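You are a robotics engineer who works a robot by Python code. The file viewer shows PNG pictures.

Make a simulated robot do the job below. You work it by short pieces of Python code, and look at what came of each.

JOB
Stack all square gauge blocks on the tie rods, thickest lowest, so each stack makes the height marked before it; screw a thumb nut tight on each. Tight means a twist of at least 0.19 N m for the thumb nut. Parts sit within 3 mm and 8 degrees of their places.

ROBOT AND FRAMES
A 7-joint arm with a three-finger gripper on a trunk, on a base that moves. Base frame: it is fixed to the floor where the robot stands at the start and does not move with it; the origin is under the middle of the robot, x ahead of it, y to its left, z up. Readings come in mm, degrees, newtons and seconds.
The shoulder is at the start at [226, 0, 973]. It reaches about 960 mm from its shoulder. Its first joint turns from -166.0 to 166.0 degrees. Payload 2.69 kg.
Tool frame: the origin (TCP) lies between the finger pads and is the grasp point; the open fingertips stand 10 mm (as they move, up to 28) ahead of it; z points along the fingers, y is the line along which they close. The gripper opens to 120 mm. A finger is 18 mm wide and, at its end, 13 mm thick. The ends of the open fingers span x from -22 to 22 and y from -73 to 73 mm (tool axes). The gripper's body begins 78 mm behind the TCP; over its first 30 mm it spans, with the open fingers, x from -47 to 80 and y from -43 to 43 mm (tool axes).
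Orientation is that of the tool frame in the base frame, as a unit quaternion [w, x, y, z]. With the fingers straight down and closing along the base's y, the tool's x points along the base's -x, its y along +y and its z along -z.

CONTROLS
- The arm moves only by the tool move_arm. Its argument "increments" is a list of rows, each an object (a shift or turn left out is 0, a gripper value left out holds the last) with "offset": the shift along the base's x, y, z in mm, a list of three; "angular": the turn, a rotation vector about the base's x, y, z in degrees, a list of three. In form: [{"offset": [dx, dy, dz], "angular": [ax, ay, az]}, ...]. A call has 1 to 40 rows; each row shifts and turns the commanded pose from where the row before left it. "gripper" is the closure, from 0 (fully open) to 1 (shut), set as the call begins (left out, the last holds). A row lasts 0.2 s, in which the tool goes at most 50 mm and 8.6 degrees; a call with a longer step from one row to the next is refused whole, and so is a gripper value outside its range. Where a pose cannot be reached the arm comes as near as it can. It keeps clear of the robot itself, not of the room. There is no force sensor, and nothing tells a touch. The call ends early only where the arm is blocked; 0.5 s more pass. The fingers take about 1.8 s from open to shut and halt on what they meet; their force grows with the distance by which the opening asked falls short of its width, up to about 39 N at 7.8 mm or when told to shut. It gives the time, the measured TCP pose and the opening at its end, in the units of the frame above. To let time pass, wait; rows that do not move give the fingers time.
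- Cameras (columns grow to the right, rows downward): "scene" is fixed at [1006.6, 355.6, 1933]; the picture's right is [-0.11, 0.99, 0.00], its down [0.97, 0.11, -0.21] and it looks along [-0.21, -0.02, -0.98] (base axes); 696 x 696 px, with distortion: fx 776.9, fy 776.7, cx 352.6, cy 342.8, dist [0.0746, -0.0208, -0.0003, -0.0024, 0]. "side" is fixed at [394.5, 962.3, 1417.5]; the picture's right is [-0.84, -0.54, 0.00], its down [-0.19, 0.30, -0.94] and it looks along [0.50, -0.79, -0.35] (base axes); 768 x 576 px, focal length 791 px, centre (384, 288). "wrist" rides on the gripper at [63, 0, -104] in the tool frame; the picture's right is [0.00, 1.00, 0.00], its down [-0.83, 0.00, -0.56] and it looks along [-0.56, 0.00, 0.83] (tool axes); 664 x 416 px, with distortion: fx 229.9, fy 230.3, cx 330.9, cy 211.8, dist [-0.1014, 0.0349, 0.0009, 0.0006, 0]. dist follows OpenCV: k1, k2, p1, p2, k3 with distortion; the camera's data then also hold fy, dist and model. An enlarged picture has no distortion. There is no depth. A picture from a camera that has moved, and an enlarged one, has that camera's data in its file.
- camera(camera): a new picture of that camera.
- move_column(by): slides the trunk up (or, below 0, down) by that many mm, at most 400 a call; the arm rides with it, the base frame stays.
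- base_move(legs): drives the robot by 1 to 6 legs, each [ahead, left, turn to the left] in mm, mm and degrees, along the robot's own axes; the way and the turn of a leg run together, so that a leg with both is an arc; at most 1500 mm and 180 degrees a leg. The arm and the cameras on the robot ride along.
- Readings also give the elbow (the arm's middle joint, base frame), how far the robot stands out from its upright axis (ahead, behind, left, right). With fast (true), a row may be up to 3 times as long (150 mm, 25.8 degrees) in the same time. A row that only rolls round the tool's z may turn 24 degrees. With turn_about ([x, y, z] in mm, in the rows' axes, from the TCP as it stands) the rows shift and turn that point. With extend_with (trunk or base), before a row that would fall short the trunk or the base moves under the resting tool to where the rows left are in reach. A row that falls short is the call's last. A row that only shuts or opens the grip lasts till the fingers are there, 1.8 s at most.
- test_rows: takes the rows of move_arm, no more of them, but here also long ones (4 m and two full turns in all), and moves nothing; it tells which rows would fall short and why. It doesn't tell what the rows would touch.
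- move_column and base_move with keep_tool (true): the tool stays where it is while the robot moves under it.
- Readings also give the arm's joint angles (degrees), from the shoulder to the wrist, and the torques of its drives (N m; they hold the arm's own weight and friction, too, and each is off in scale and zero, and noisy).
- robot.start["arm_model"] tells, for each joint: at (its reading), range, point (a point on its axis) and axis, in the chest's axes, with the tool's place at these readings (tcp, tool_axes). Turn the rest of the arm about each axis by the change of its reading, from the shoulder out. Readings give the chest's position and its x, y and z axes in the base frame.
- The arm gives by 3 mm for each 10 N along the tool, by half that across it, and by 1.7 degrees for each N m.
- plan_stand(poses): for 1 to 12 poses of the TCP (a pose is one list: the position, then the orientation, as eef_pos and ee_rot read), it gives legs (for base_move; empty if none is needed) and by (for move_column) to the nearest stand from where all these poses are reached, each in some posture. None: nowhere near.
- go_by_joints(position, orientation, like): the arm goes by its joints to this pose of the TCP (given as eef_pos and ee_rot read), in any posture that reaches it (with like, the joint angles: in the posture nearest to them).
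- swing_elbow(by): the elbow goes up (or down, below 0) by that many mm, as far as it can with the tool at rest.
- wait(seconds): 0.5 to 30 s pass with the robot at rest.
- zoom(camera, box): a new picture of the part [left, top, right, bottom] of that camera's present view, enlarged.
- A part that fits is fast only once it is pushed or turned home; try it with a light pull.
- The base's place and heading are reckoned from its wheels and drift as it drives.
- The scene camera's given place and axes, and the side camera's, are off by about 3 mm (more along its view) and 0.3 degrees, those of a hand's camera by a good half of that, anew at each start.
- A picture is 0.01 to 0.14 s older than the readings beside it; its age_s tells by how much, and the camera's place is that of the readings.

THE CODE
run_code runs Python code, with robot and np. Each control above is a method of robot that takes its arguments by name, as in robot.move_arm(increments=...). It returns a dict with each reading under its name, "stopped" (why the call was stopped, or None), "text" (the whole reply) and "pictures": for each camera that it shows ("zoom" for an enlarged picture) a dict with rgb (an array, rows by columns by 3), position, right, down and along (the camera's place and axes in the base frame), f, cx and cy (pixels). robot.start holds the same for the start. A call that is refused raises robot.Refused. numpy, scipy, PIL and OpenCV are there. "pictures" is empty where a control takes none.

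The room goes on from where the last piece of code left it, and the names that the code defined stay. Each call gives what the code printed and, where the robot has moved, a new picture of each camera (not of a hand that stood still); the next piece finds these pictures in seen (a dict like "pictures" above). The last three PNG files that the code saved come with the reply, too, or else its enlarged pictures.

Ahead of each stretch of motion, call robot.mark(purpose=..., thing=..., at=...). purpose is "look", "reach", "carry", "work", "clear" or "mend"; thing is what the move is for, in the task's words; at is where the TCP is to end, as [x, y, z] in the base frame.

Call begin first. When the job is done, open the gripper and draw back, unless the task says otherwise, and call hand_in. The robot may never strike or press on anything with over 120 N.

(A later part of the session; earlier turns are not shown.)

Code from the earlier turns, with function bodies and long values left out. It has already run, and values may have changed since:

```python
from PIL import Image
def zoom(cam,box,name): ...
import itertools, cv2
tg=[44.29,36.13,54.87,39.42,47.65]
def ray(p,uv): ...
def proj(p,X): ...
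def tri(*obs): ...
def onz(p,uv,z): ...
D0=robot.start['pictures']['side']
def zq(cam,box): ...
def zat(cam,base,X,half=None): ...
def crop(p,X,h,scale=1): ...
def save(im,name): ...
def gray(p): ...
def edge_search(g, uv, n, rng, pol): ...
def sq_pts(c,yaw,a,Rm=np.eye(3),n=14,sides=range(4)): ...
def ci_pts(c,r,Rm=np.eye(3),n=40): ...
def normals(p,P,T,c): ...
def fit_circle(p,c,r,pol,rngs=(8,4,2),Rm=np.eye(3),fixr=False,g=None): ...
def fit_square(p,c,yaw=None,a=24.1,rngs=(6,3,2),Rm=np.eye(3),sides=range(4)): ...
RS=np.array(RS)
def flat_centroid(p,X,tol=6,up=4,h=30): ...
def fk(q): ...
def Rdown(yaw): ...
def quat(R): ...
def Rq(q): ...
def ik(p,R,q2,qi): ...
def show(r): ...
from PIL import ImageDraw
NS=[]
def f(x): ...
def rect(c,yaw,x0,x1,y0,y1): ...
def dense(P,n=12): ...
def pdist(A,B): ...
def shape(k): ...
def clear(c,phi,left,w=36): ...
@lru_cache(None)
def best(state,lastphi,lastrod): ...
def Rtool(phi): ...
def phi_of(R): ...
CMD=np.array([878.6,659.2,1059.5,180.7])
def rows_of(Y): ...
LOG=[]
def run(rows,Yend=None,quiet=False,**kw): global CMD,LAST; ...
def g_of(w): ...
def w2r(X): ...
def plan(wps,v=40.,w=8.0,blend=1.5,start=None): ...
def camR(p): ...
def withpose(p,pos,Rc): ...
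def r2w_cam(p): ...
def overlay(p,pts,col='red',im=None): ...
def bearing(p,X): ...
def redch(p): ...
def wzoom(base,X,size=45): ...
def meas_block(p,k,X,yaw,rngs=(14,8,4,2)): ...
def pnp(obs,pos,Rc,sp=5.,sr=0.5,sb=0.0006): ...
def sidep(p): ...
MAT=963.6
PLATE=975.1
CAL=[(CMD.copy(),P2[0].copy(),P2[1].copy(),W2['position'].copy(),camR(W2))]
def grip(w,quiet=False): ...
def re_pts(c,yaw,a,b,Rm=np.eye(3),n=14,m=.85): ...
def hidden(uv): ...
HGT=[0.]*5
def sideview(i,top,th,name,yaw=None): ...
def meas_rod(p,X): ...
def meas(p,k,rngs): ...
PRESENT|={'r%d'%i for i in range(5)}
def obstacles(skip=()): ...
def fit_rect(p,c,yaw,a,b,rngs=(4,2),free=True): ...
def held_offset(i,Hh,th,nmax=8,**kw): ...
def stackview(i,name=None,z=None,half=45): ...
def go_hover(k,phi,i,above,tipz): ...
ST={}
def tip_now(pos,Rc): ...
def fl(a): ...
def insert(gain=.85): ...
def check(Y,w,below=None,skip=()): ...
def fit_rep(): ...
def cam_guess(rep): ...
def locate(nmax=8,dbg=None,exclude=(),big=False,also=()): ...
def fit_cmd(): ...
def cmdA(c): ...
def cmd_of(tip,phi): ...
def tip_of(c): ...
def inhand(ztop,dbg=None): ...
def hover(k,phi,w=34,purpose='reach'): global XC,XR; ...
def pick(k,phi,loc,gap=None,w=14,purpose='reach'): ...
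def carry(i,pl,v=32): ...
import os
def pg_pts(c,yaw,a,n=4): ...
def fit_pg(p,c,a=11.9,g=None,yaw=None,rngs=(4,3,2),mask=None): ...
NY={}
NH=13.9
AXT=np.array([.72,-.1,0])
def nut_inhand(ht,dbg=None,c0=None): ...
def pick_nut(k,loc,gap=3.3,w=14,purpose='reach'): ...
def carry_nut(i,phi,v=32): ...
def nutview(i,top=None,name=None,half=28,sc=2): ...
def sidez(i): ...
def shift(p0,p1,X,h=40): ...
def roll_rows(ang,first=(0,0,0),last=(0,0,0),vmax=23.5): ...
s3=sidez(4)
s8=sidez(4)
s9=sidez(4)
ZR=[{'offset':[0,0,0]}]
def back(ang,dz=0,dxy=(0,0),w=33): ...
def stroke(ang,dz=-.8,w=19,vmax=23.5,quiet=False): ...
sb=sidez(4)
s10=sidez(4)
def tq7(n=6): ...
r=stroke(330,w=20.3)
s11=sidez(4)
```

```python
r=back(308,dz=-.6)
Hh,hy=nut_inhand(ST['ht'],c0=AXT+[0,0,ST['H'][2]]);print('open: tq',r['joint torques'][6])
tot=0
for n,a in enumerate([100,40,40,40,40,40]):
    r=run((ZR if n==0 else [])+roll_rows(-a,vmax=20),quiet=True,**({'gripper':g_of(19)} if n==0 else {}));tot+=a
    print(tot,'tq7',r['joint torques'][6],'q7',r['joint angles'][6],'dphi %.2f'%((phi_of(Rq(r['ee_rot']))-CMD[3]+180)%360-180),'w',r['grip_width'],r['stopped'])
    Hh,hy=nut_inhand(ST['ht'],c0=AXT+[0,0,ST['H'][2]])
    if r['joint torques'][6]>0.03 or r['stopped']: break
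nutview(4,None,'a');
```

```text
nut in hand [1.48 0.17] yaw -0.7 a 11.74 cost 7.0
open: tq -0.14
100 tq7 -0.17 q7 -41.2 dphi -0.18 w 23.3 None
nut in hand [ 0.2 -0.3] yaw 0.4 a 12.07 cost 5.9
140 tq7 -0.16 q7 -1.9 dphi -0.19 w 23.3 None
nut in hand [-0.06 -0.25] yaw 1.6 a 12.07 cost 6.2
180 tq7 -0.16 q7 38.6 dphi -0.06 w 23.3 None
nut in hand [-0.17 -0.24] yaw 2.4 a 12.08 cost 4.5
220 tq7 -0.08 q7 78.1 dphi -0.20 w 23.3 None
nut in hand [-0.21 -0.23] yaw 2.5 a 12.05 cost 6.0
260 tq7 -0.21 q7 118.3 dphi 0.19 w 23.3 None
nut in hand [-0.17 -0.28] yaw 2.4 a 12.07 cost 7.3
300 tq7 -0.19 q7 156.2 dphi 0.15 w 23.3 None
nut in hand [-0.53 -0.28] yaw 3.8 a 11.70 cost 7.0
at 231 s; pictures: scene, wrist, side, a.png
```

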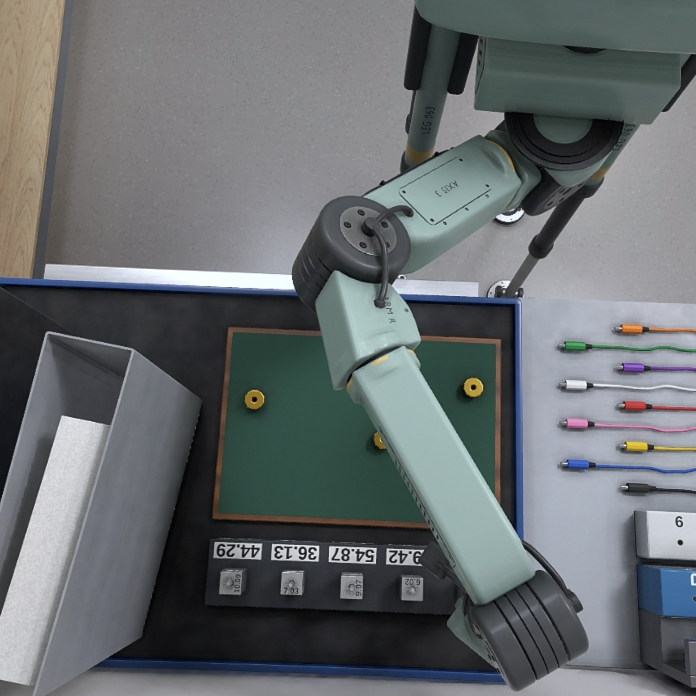

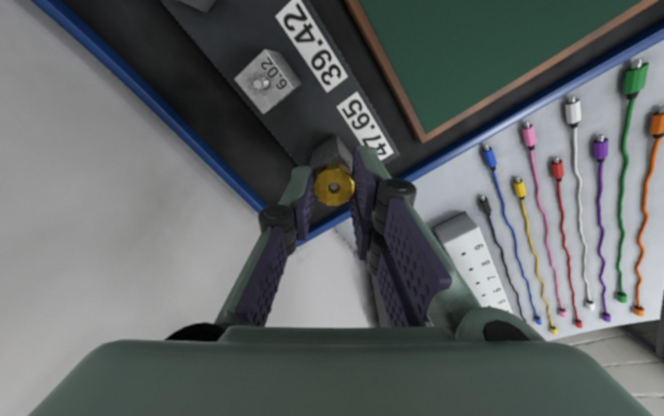

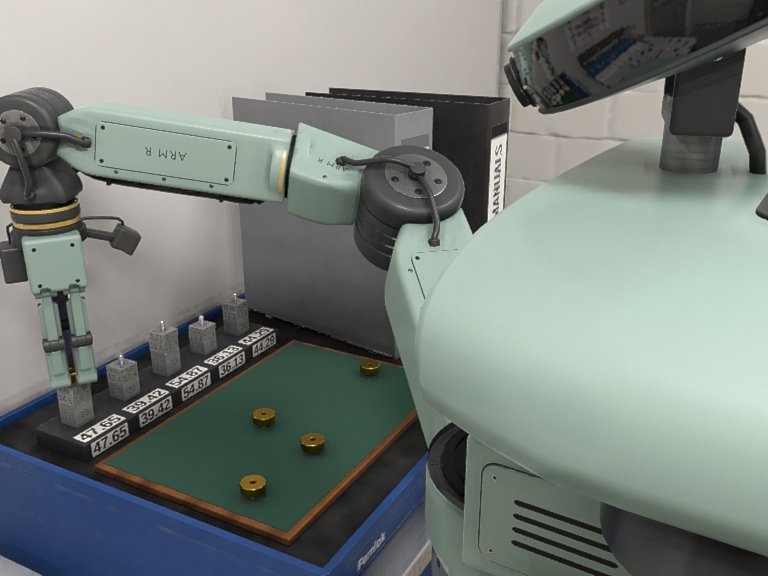

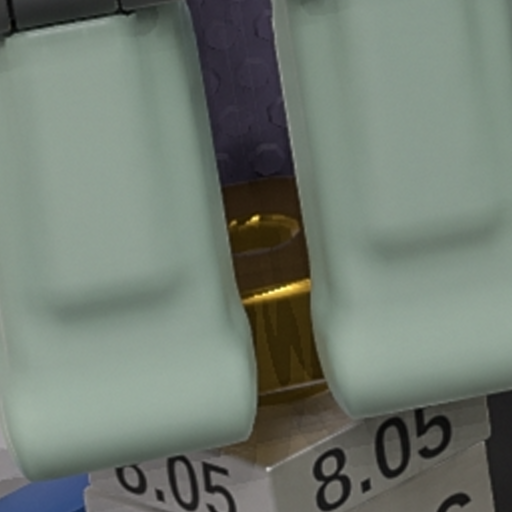

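```python
def axis_z(p,uv,xy):
    o,d=ray(p,uv);t=((np.array(xy[:2])-o[:2])@d[:2])/(d[:2]@d[:2]);return o[2]+t*d[2]
s12=sidez(4);ref=sidep(zat('side',D0,NS[2]))
def ruler(p,xy,z0,zs,r=3.8,h=45,sc=5):
    X=np.r_[xy[:2],z0];im=Image.fromarray(crop(p,X,h,sc));d_=ImageDraw.Draw(im)
    for z,col in zip(zs,['red','cyan','white']):
        for Xp in ci_pts(np.r_[xy[:2],z],r,n=28)[0]:
            u,v=(proj(p,Xp)[0]-proj(p,X)[0]+h)*sc;d_.ellipse([u-1,v-1,u+1,v+1],fill=col)
    return np.array(im)
zs=PLATE+47.65+NH
save(np.hstack([ruler(ref,NS[2],MAT+NH,[MAT+NH]),ruler(s12,RS[4],zs,[zs,zs+1]),ruler(s11,RS[4],zs,[zs,zs+1])]),'a')
```

```text
at 231 s; pictures: a.png
```

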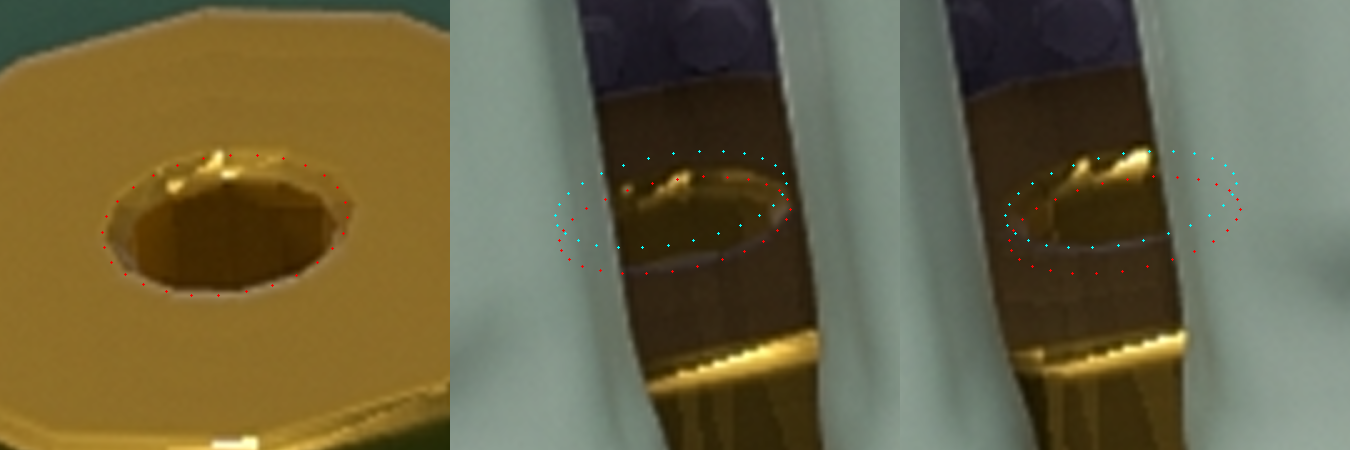

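```python
r=back(304,dz=-.3)
tot=0
for n,a in enumerate([40,25,25,25,25,25,25,25]):
    r=run((ZR if n==0 else [])+roll_rows(-a,vmax=20),quiet=True,**({'gripper':g_of(19)} if n==0 else {}));tot+=a
    print(tot,'tq7',r['joint torques'][6],'q7',r['joint angles'][6],'dphi %.2f'%((phi_of(Rq(r['ee_rot']))-CMD[3]+180)%360-180),'w',r['grip_width'],r['stopped'])
    Hh,hy=nut_inhand(ST['ht'],c0=AXT+[0,0,ST['H'][2]])
    if r['joint torques'][6]>0.0 or r['stopped'] or abs(hy)>9: break
nutview(4,None,'a');
```

```text
40 tq7 -0.13 q7 -103.6 dphi 0.08 w 23.3 None
nut in hand [ 0.73 -0.15] yaw 0.1 a 11.78 cost 5.7
65 tq7 -0.16 q7 -79.2 dphi -0.18 w 23.3 None
nut in hand [ 0.72 -0.11] yaw -0.9 a 11.76 cost 7.4
90 tq7 -0.17 q7 -55.3 dphi -0.05 w 23.3 None
nut in hand [ 1.03 -0.18] yaw -2.3 a 12.04 cost 5.5
115 tq7 -0.11 q7 -30.0 dphi -0.26 w 23.3 None
nut in hand [ 1.08 -0.26] yaw -2.4 a 11.98 cost 6.4
140 tq7 -0.04 q7 -5.8 dphi -0.16 w 23.3 None
nut in hand [ 1.   -0.23] yaw -2.3 a 12.01 cost 5.3
165 tq7 -0.08 q7 18.9 dphi 0.49 w 23.3 None
nut in hand [ 0.77 -0.31] yaw -1.0 a 12.06 cost 5.7
190 tq7 -0.13 q7 44.3 dphi -0.15 w 23.9 None
nut in hand [ 0.56 -0.7 ] yaw -12.2 a 11.99 cost 5.8
at 243 s; pictures: scene, wrist, side, a.png
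```

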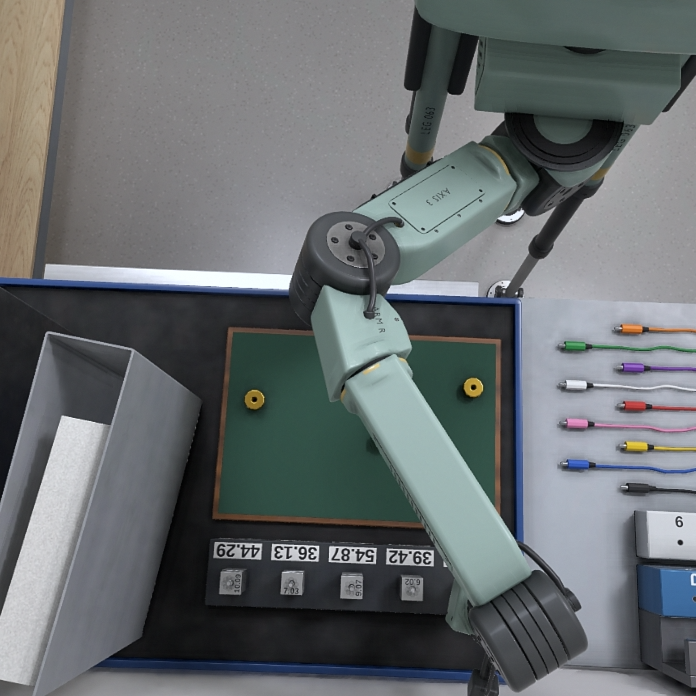

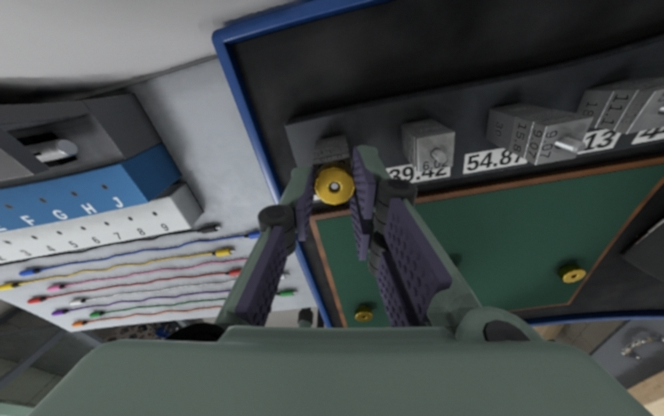

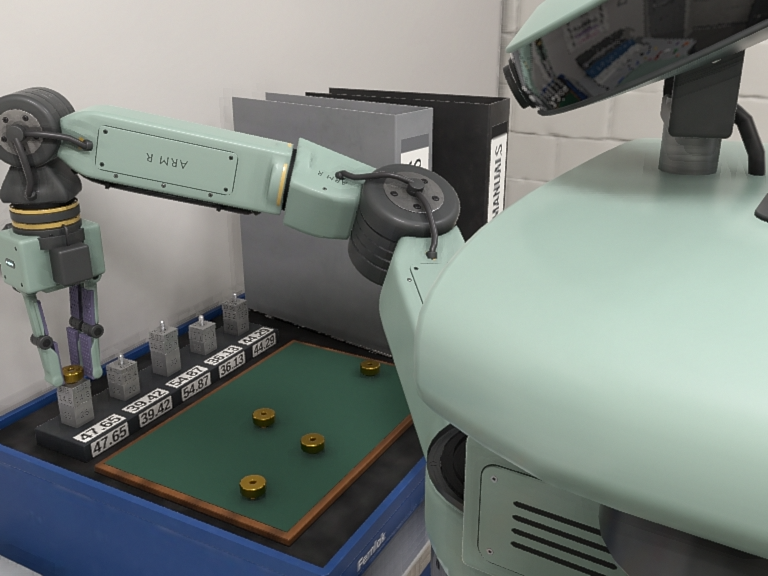

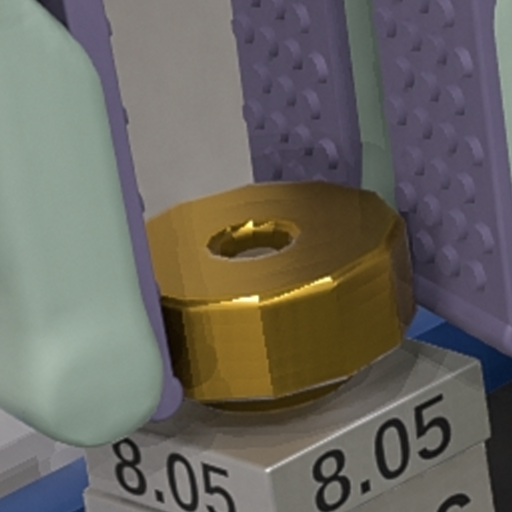

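```python
T0=np.array([l[5][6] for l in LOG[:-30]]);print('zero',T0.mean(),T0.std(),len(T0))
def tqn(r,n=3): 
    v=[r['joint torques'][6]]+[robot.wait(seconds=.5)['joint torques'][6] for _ in range(n)]
    return np.array(v)-T0.mean()
tot=0
for n,a in enumerate([12,5,5,5]):
    r=run((ZR if n==0 else [])+[{'angular':[0,0,-a/2]}]*2,quiet=True,**({'gripper':g_of(10)} if n==0 else {}));tot+=a
    v=tqn(r);print(tot,'tq7',v,'mean %.2f'%v.mean(),'dphi %.2f'%((phi_of(Rq(r['ee_rot']))-CMD[3]+180)%360-180),'w',r['grip_width'],r['stopped'])
    Hh,hy=nut_inhand(ST['ht'],c0=AXT+[0,0,ST['H'][2]]);print('   nut angle',(CMD[3]+hy)%30)
    if v.mean()>0.3 or r['stopped']: break
```

```text
zero -0.13142857142857142 0.04294633575873547 112
12 tq7 [0.11 0.12 0.03 0.05] mean 0.08 dphi 0.08 w 23.2 None
nut in hand [ 0.63 -0.64] yaw -9.9 a 11.99 cost 6.5
   nut angle 0.060341176933434326
17 tq7 [0.11 0.11 0.01 0.  ] mean 0.06 dphi 0.18 w 23.2 None
nut in hand [ 0.44 -0.58] yaw -5.4 a 12.00 cost 5.1
   nut angle 29.566085456880003
22 tq7 [0.12 0.03 0.04 0.07] mean 0.07 dphi 0.20 w 23.2 None
nut in hand [ 0.11 -0.4 ] yaw -0.5 a 12.02 cost 5.2
   nut angle 29.524007563746324
27 tq7 [0.19 0.08 0.11 0.05] mean 0.11 dphi -0.06 w 23.2 None
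nut in hand [-0.24 -0.12] yaw 4.2 a 12.03 cost 6.9
   nut angle 29.23001814639234
at 252 s; pictures: scene, wrist, side, 1116_zoom.png, 1121_zoom.png, 1126_zoom.png
```

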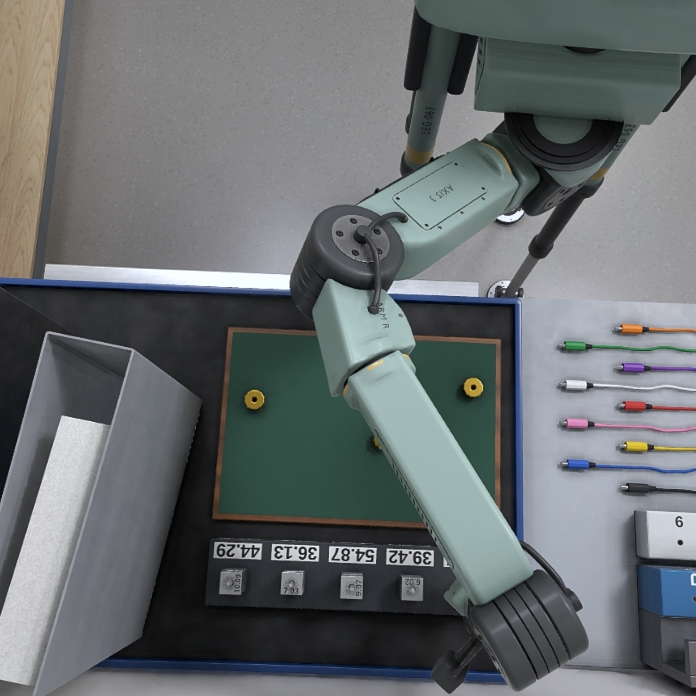

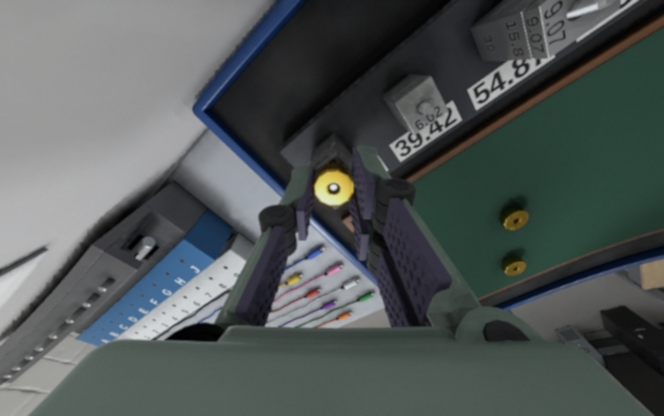

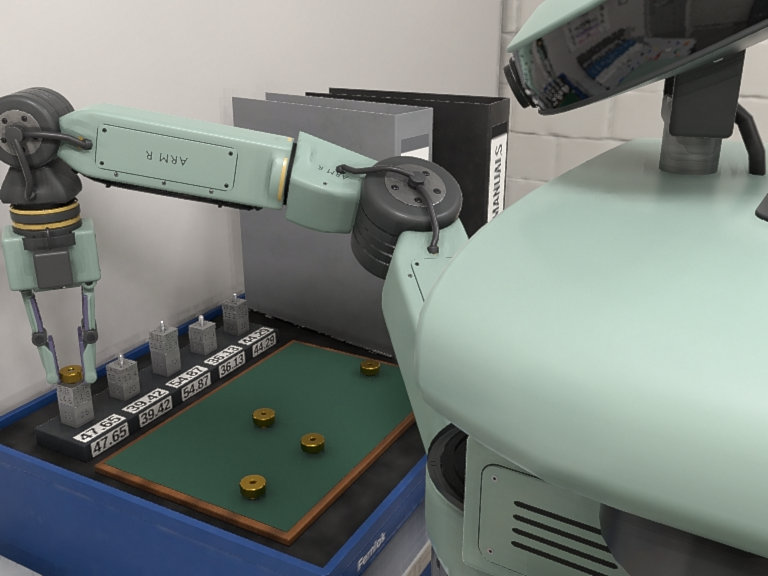

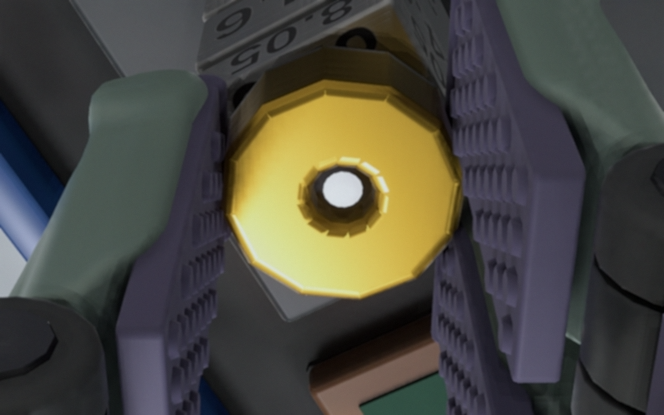

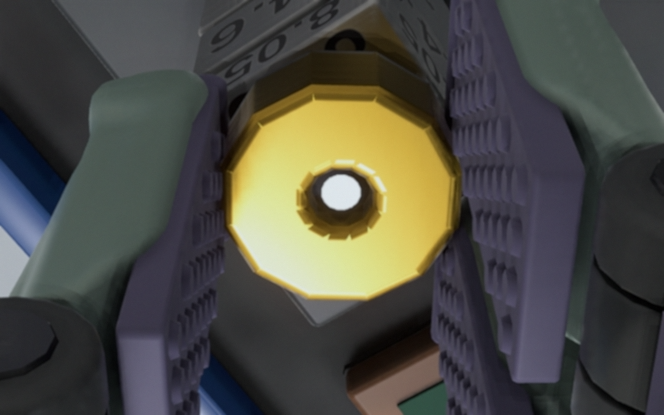

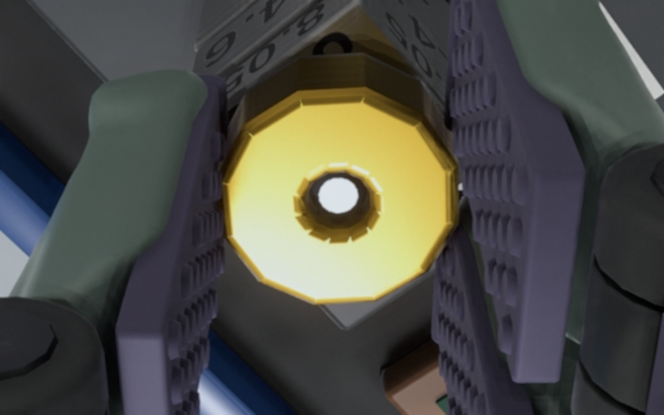

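```python
for n,a in enumerate([4,4,4,4]):
    r=run([{'angular':[0,0,-a]}],quiet=True);tot+=a
    v=tqn(r,2);print(tot,'tq7',v,'mean %.2f'%v.mean(),'dphi %.2f'%((phi_of(Rq(r['ee_rot']))-CMD[3]+180)%360-180),'w',r['grip_width'],r['stopped'],r['joint torques'],np.array(r['eef_pos'])-CMD[:3])
    Hh,hy=nut_inhand(ST['ht'],'h',c0=AXT+[0,0,ST['H'][2]]);print('   nut angle',(CMD[3]+hy)%30)
    if v.mean()>0.3 or r['stopped']: break
```

```text
31 tq7 [0.17 0.19 0.01] mean 0.12 dphi 0.21 w 23.2 None [-0.43, 17.64, 9.21, -3.1, 0.45, -0.33, 0.04] [ 0.9  -0.8   0.03]
nut in hand [-0.3  -0.01] yaw 5.5 a 12.01 cost 7.1
   nut angle 26.4714207330979
35 tq7 [0.3  0.13 0.05] mean 0.16 dphi 0.55 w 23.2 None [-0.33, 17.91, 8.18, -2.54, 0.45, -0.46, 0.17] [ 0.8  -0.9   0.03]
nut in hand [-0.31  0.01] yaw 6.4 a 12.01 cost 7.9
   nut angle 23.367258222375654
39 tq7 [0.14 0.19 0.13] mean 0.15 dphi 0.59 w 23.2 None [0.27, 16.82, 9.09, -3.76, 0.52, -0.37, 0.01] [ 0.7  -1.    0.03]
nut in hand [-0.31  0.06] yaw 7.0 a 12.01 cost 6.9
   nut angle 20.024110675008558
43 tq7 [0.28 0.15 0.15] mean 0.19 dphi 0.69 w 23.2 None [-0.53, 16.99, 8.88, -3.33, 0.27, -0.3, 0.15] [ 0.7  -1.    0.03]
nut in hand [-0.3   0.04] yaw 7.7 a 11.97 cost 7.1
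   nut angle 16.70918175478053
at 258 s; pictures: scene, wrist, side, h.png
```

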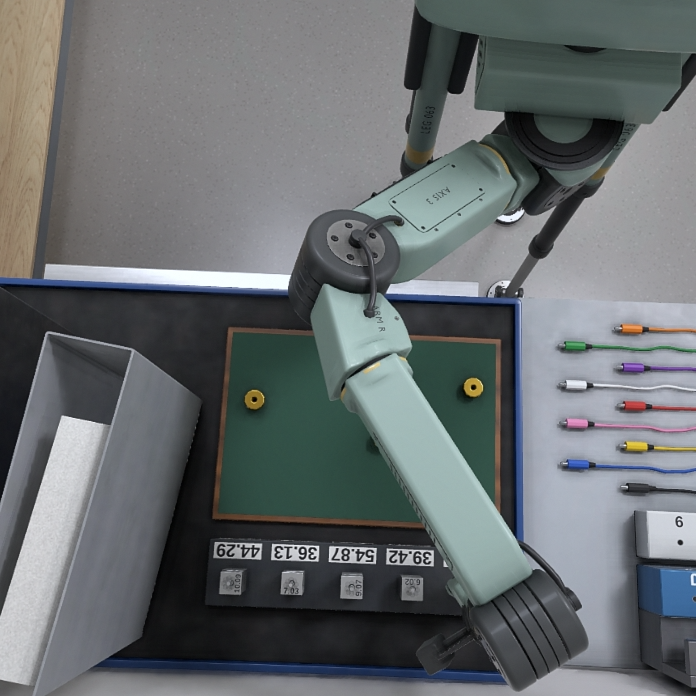

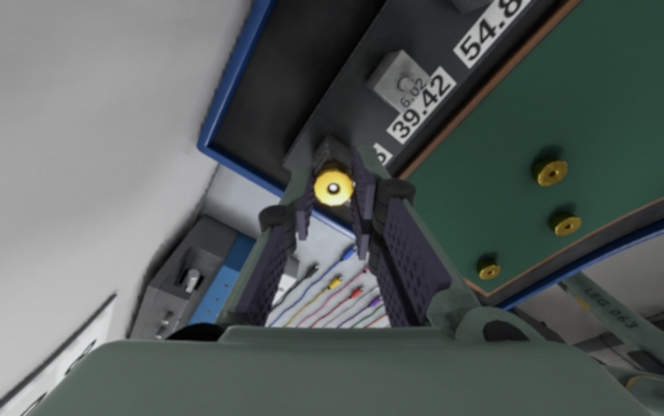

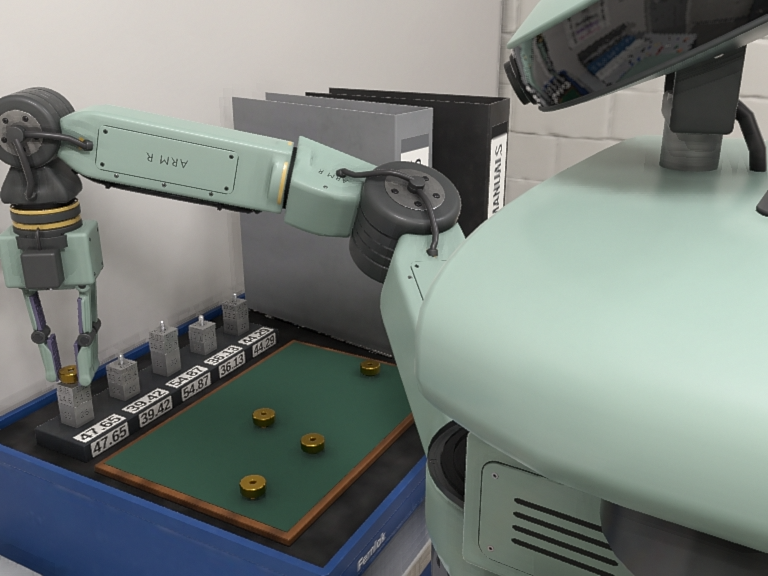

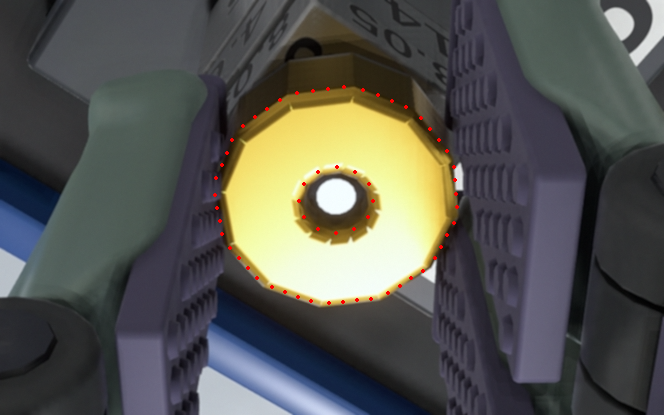

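```python
for n,a in enumerate([6,6,6,6,6]):
    r=run([{'angular':[0,0,-a]}],quiet=True);tot+=a
    v=tqn(r,2);print(tot,'tq7',v,'mean %.2f'%v.mean(),'dphi %.2f'%((phi_of(Rq(r['ee_rot']))-CMD[3]+180)%360-180),'w',r['grip_width'],r['stopped'],np.array(r['eef_pos'])-CMD[:3])
    Hh,hy=nut_inhand(ST['ht'],'h',c0=AXT+[0,0,ST['H'][2]]);print('   nut angle',(CMD[3]+hy)%30)
    if v.mean()>0.3 or r['stopped'] or hy<0 or hy>13: break
```

```text
49 tq7 [0.31 0.27 0.18] mean 0.25 dphi 0.44 w 23.2 None [ 0.5  -1.1   0.03]
nut in hand [-0.3  0.1] yaw 9.1 a 12.02 cost 6.2
   nut angle 12.074009210909594
55 tq7 [0.47 0.27 0.19] mean 0.31 dphi 0.74 w 23.6 None [ 0.5  -1.1   0.03]
nut in hand [-0.38  0.1 ] yaw 10.4 a 12.06 cost 7.1
   nut angle 7.399739097799539
at 261 s; pictures: scene, wrist, side, h.png
```

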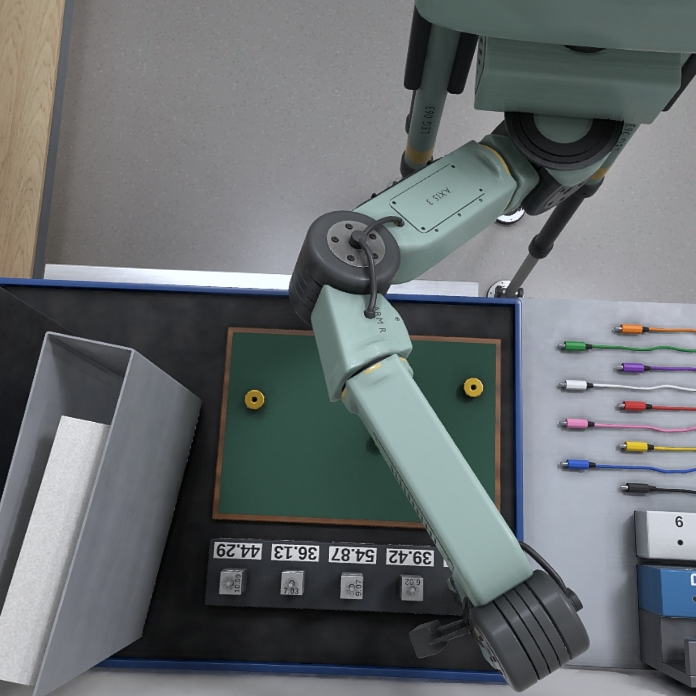

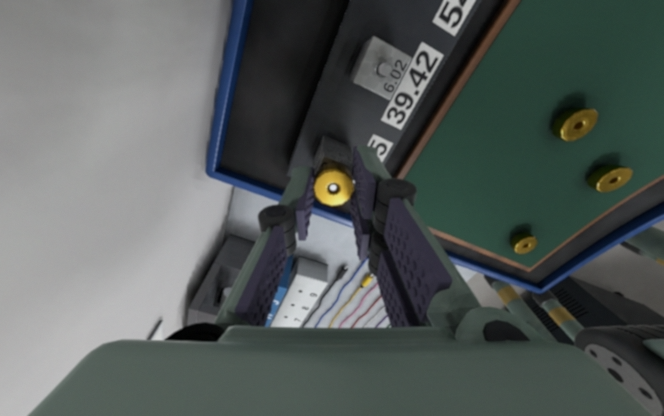

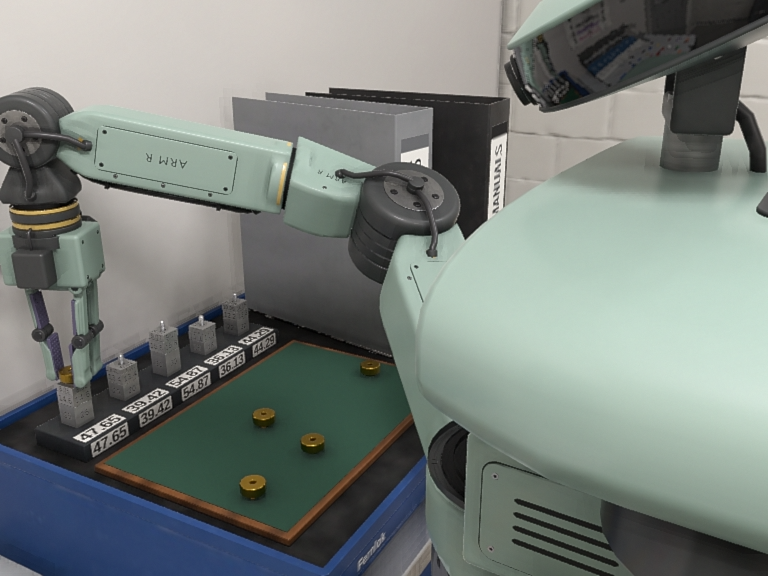

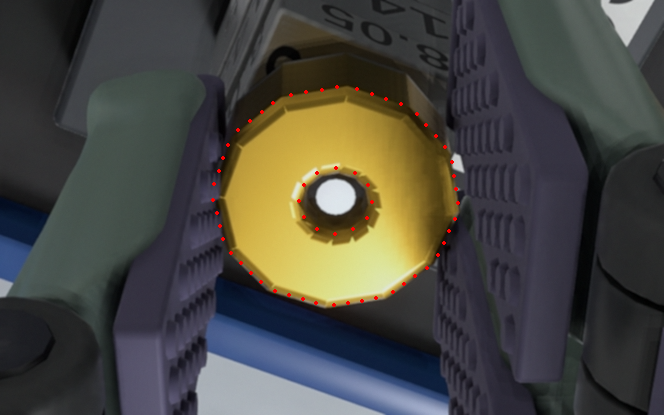

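```python
r=run([{'angular':[0,0,-6]}],quiet=True);tot+=6
v=tqn(r,2);print(tot,'tq7',v,'dphi %.2f'%((phi_of(Rq(r['ee_rot']))-CMD[3]+180)%360-180),'w',r['grip_width'],r['stopped'])
Hh,hy=nut_inhand(ST['ht'],c0=AXT+[0,0,ST['H'][2]]);print('   nut angle',(CMD[3]+hy)%30)
robot.mark(purpose='clear',thing='thumb nut',at=fl(CMD+[0,0,25,0]))
r=grip(34);Hh,hy=nut_inhand(ST['ht'],c0=AXT+[0,0,ST['H'][2]]);print('   nut angle released',(CMD[3]+hy)%30)
stackview(4,'a',z=35);print(CMD,NY)
```

```text
61 tq7 [0.14 0.18 0.13] dphi 0.35 w 23.1 None
nut in hand [ 1.36 -0.38] yaw -13.6 a 11.98 cost 8.3
   nut angle 7.418656995128288
t 263.6 cmd [1073.3   496.4  1059.67  -69.  ] meas-cmd [1.6  2.3  1.13] dphi -0.22 tilt [-0.22 -0.12] w 33.9  
   q [50.7, 117.7, -81.2, 81.0, -63.3, 102.2, 105.3] tq [0.92, 18.13, 8.67, -3.61, -0.11, -0.11, -0.1] el [774.8, 318.2, 1202.4] ch [445.2, 537.8, 1032.8]
nut in hand [ 1.76 -0.68] yaw -12.9 a 12.00 cost 6.8
   nut angle released 8.064166890454231
[1073.3   496.4  1059.67  -69.  ] {'n0': np.float64(5.3904186236633445), 'n1': np.float64(26.923036071967115), 'n2': np.float64(1.996438632244793), 'n3': np.float64(1.1802281667502825), 'n4': np.float64(28.928589193013824)}
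at 264 s; pictures: scene, wrist, side, a.png
```

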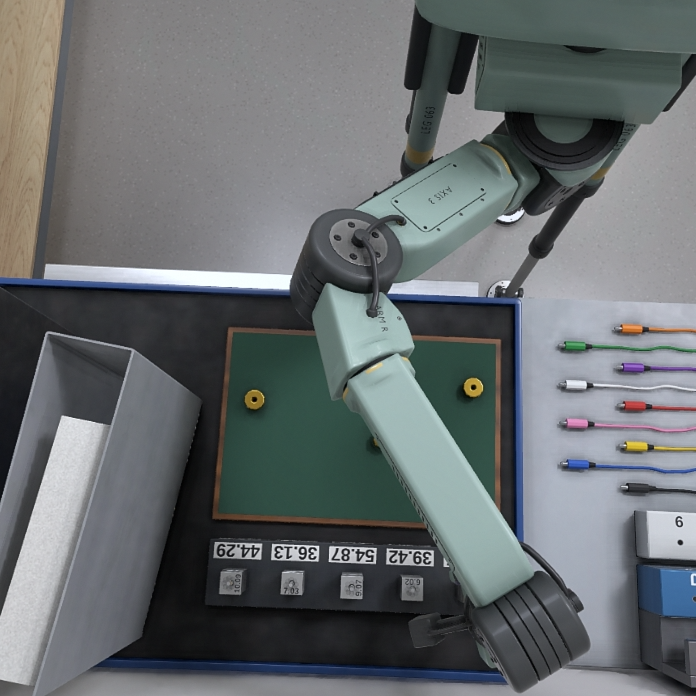

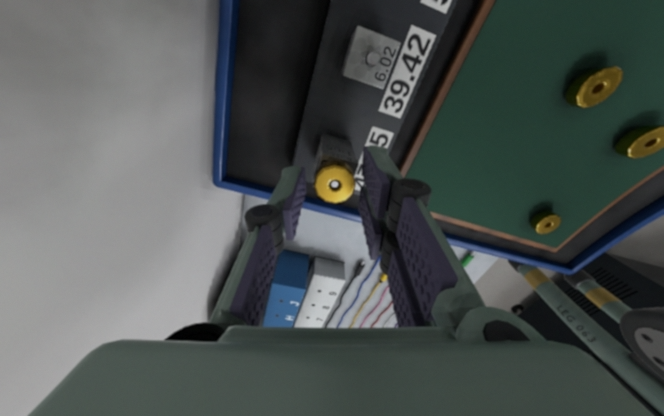

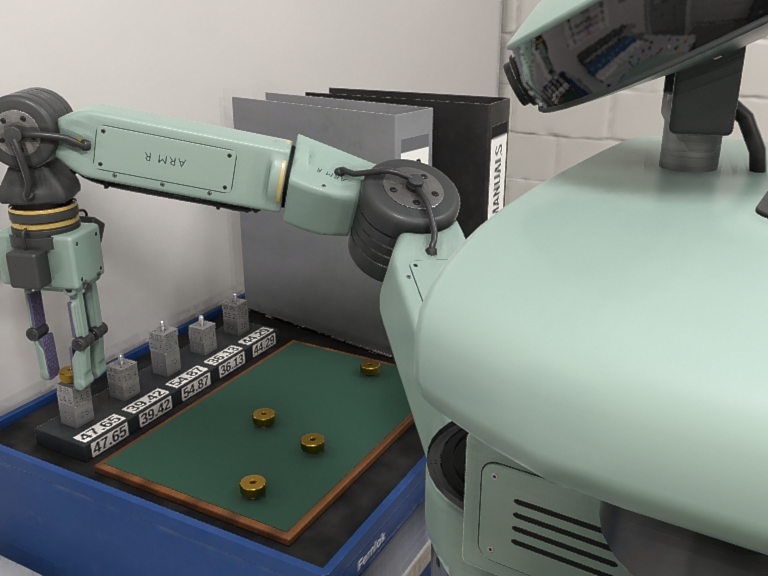

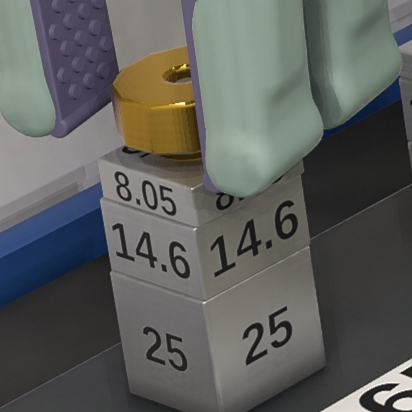

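```python
HGT[4]=47.65+NH;PRESENT.discard('r4');ST['i']=4
NCAL=len(CAL)
CAL[:]=[c for c in CAL if not (np.linalg.norm(c[0][:2]-[1073,496])<3 and c[0][2]<1068 and abs(c[0][3]-94)>5)]
loc=hover('n2',62.0)
pick_nut('n2',loc,w=10)
d=carry_nut(3,182)
nutview(3,ST['top'],'a');os.remove('h.png')
```

```text
hover n2 22 (12.6, 's4', 0) (9.1, 'n2', 1)
t 268.2 cmd [ 836.06  485.36 1018.97   62.  ] meas-cmd [ 2.24  2.84 -1.27] dphi -0.31 tilt [-0.1  -0.06] w 33.9  
   q [80.2, 105.5, -56.7, 129.5, -56.0, 103.9, -2.8] tq [1.49, 11.1, 6.38, -4.74, -0.14, -0.08, -0.2] el [636.6, 206.7, 1149.0] ch [445.1, 538.5, 1035.2]
loc: tip-cmd [  9.03   4.98 -34.8 ] rot [-0.2   0.12 -0.29] | vs prior [-1.45 -0.51 -0.42] n 2 worst 0.6
loc: tip-cmd [  8.24   4.12 -34.29] rot [-0.16  0.07 -0.45] | vs prior [ 0.08  0.32 -0.41] n 1 worst 0.2
nut in hand [ 0.24 -0.58] yaw -4.1 a 12.00 cost 6.1
picked n2 w 23.3 gap 3.81
carry 24 (46.0, 'n1', 0) (28.0, 's4', 16) (16.4, 'r3', 17)
t 275.1 cmd [1077.27  427.9  1066.43  182.  ] meas-cmd [ 2.33  3.   -0.53] dphi -0.05 tilt [-0.11 -0.  ] w 23.3  
   q [53.1, 109.4, -72.0, 76.4, -74.0, 111.3, -151.7] tq [0.63, 19.05, 8.61, -2.41, -0.01, -0.07, -0.2] el [776.1, 292.0, 1163.5] ch [445.5, 537.7, 1032.3]
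["joints allow a turn about the tool's z of: [330.0, -20.0]"]
nut in hand [-0.21 -0.58] yaw -5.1 a 11.60 cost 6.3
loc: tip-cmd [  9.32   4.83 -34.66] rot [ 0.13  0.29 -0.19] | vs prior [-0.35 -0.16 -0.54] n 7 worst 0.5
hole bottom - rod tip [1.35 1.68 1.44]
at 275 s; pictures: scene, wrist, side, a.png
```

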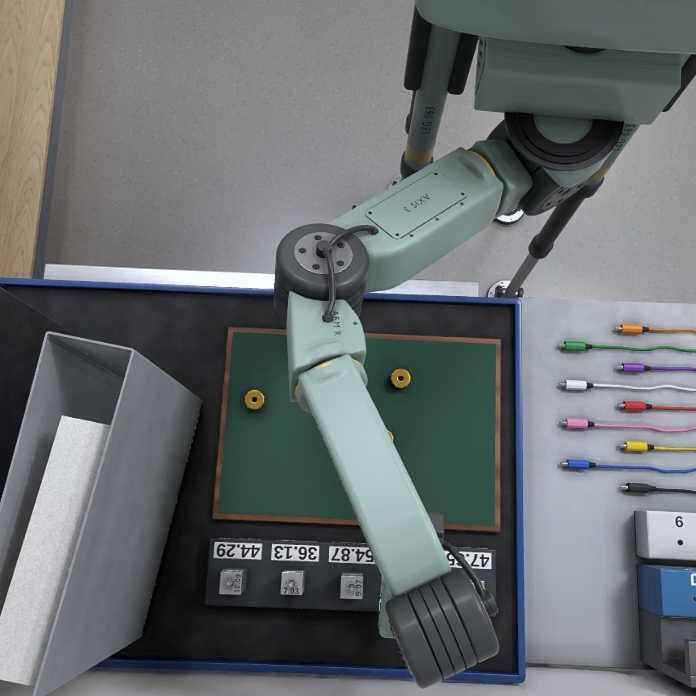

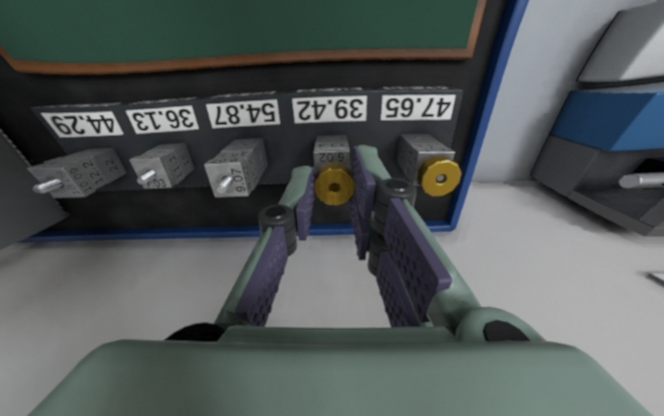

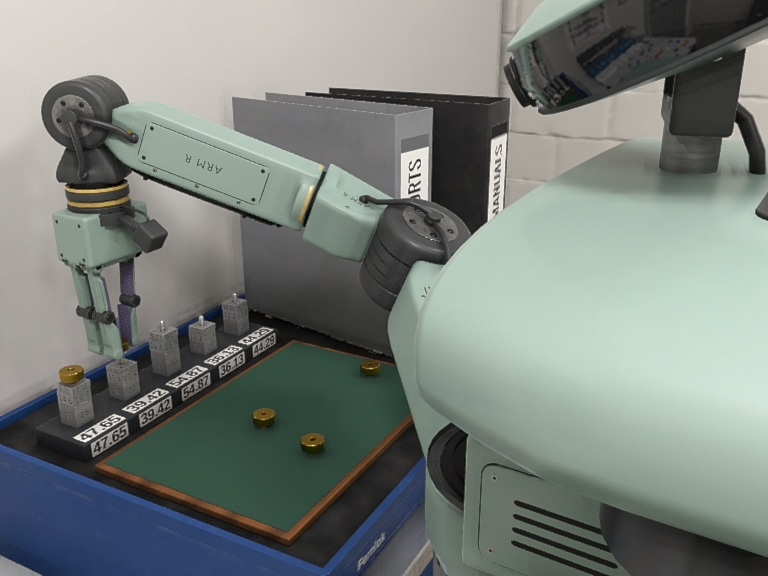

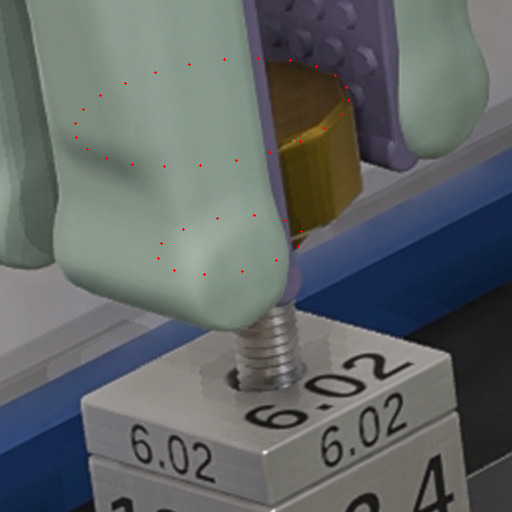

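```python
def set_nut(i,gain=.75,press=2.2):
    d=ST['d'];assert np.linalg.norm(d[:2])<3.2 and 0.8<d[2]<7
    c=CMD+np.r_[-gain*d[:2],0,0]
    robot.mark(purpose='carry',thing='thumb nut onto the %.2f tie rod'%tg[i],at=fl(c-[0,0,d[2]+8.5,0]))
    r=run(rows_of(plan([np.r_[c-[0,0,max(0,d[2]-1.8),0],2],np.r_[c-[0,0,d[2]+4.5,0],2.8]],blend=1)),quiet=True)
    Hh,hy=nut_inhand(ST['ht'],c0=ST['H']);d2,top=held_offset(i,Hh,NH-.2,nmax=9)
    assert not r['stopped'] and d2[2]<-3.2 and np.linalg.norm(Hh-ST['H'])<.9,d2
    r=run(rows_of(plan([np.r_[CMD-[0,0,8.3+d2[2]+press,0],2.2]],blend=1)))
    Hh,hy=nut_inhand(ST['ht'],c0=ST['H']);d3,top=held_offset(i,Hh,NH-.2,nmax=9)
    ST.update(H=Hh,hy=hy,d=d3,top=top,press=d3[2]-(-8.3-press));print('press',ST['press'])
set_nut(3)
nutview(3,ST['top'],'a');
```

```text
nut in hand [-0.21 -0.58] yaw -5.1 a 11.60 cost 6.8
loc: tip-cmd [  9.07   4.4  -35.  ] rot [ 0.16  0.27 -0.28] | vs prior [ 0.25 -0.84  0.37] n 7 worst 0.7
hole bottom - rod tip [ 0.09 -0.01 -4.84]
t 277.2 cmd [1076.25  426.64 1054.83  182.  ] meas-cmd [2.35 1.56 0.87] dphi -0.28 tilt [0.23 0.  ] w 23.3  
   q [54.2, 108.5, -72.1, 78.4, -74.5, 110.1, -151.1] tq [0.93, 16.21, 6.87, -1.04, 0.38, 0.62, -0.2] el [773.3, 285.0, 1156.6] ch [445.5, 537.8, 1032.3]
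nut in hand [-0.19 -0.58] yaw -4.7 a 11.61 cost 6.4
loc: tip-cmd [  9.44   4.29 -33.01] rot [ 0.1  -0.26 -0.34] | vs prior [-0.41 -0.23  0.81] n 7 worst 0.5
hole bottom - rod tip [ 0.47 -0.12 -8.51]
press 1.9916506303482038
at 277 s; pictures: scene, wrist, side, a.png
```

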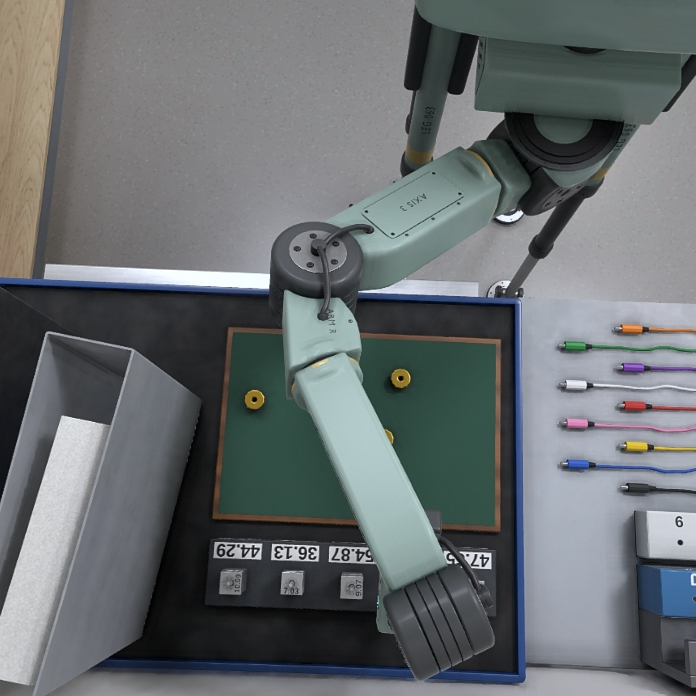

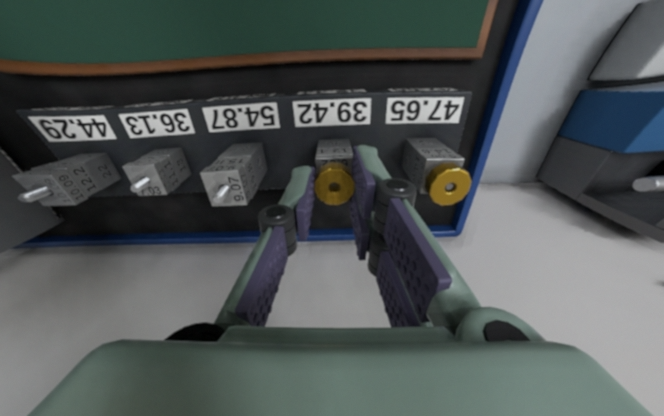

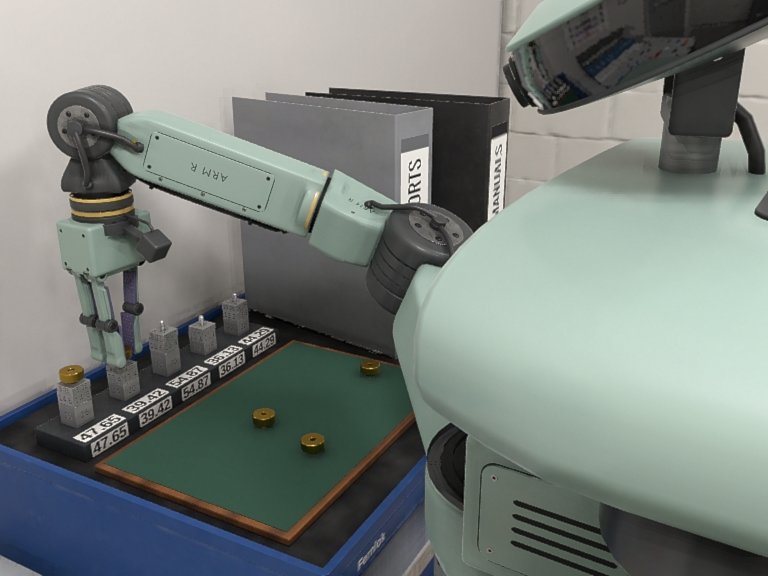

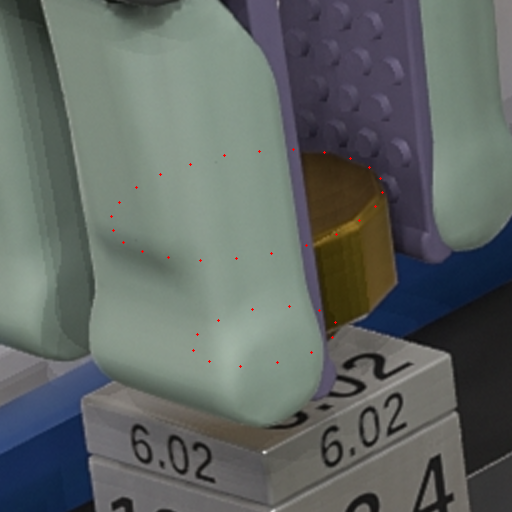

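```python
def nut_c(): return AXT+[0,0,ST['H'][2]]
def nut_uv(p0,p1,i):
    # vertical shift of the nut's brass pixels between two side pictures
    out=[]
    for p in (p0,p1):
        im=crop(p,RS[i],110).astype(float);m=np.clip((im[...,0]-im[...,2]-18)/20,0,1)*(im[...,0]>im[...,1]);out.append(m)
    yy=np.arange(220)[:,None];return [((m*yy).sum()/m.sum()) for m in out]
def first_turn(i,lo):
    e=(Rtool(CMD[3])@(ST['H']-AXT))[:2]-.7*ST['d'][:2]
    rows=roll_rows(lo-CMD[3],first=[e[0],e[1],0],vmax=21)
    t=robot.test_rows(increments=rows)['text'];assert t.startswith('every row'),t
    assert check(np.array([CMD+[0,0,0,a] for a in np.linspace(0,lo-CMD[3],30)]),34,skip=('r%d'%i,'plate'))[1] not in ('binder',) or i==0
    robot.mark(purpose='work',thing='thumb nut on the %.2f tie rod'%tg[i],at=fl(CMD-[0,0,2,0]))
    ST['turn']=CMD[3]-lo;r=run(rows);assert not r['stopped']
    z0=r['eef_pos'][2];a=sidez(i)
    r=run([{'offset':[0,0,1.6]},{'offset':[0,0,1.6]}],quiet=True);b=sidez(i)
    sh=shift(a,b,RS[i]+[-7,9,3],h=18);print('pull: shift',sh,'dz read',r['eef_pos'][2]-z0)
    ST['pull']=np.hstack([crop(a,RS[i],90,2),crop(b,RS[i],90,2)])
    return abs(sh[0][1])<.4
def regrip(i,hi,dz):
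    Hh,hy=nut_inhand(ST['ht'],c0=nut_c())
    ang=hy+30*np.floor((hi-CMD[3]-hy)/30)
    r=back(ang,dz=dz);assert not r['stopped'],r['stopped']
    return r
def run_down(i,hi,lo,until,dz0):
    dz=dz0
    while ST['turn']<until-1:
        need=until-ST['turn']
        r=regrip(i,hi,dz);ang=min(CMD[3]-lo,need)
        r=stroke(ang,dz=-ang/720,w=10,quiet=True);assert not r['stopped'],r['stopped']
        ST['turn']+=ang;dz=-ang/720
        print('turn %.0f phi %.0f q7 %.0f tq7 %.2f w %.1f'%(ST['turn'],CMD[3],r['joint angles'][6],r['joint torques'][6]-T0.mean(),r['grip_width']),'meas-cmd',np.array(r['eef_pos'])-CMD[:3])
ok=first_turn(3,-138)
assert ok
run_down(3,198,-138,1305,-3.2+ST['press']-.9-.4)
p=sidez(3);zs=PLATE+tg[3]+NH
save(np.hstack([cv2.resize(ST['pull'],(900,450)),ruler(p,RS[3],zs,[zs,zs+1])]),'a')
```

```text
t 281.0 cmd [1076.81  427.43 1054.83 -138.  ] meas-cmd [ 1.89  1.57 -0.13] dphi -0.27 tilt [ 0.19 -0.17] w 23.3  
   q [56.5, 121.3, -87.4, 78.3, -59.8, 98.2, 163.8] tq [-0.21, 16.89, 7.2, -3.02, 0.45, -0.14, -0.11] el [746.8, 303.9, 1220.0] ch [445.2, 537.7, 1032.5]
pull: shift (array([-0.17,  0.03]), np.float32(0.9906211)) dz read 0.0
nut in hand [-0.18 -0.55] yaw -4.9 a 11.61 cost 5.7
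turn 645 phi -138 q7 164 tq7 -0.01 w 23.1 meas-cmd [ 1.59  0.57 -0.57]
nut in hand [-0.1  -0.74] yaw 1.3 a 11.62 cost 6.8
turn 976 phi -138 q7 164 tq7 0.04 w 23.4 meas-cmd [ 3.59  1.27 -1.45]
nut in hand [ 0.51 -0.33] yaw 1.3 a 11.75 cost 8.3
turn 1305 phi -135 q7 162 tq7 0.01 w 23.0 meas-cmd [ 2.19  1.77 -1.74]
at 308 s; pictures: scene, wrist, side, a.png
```

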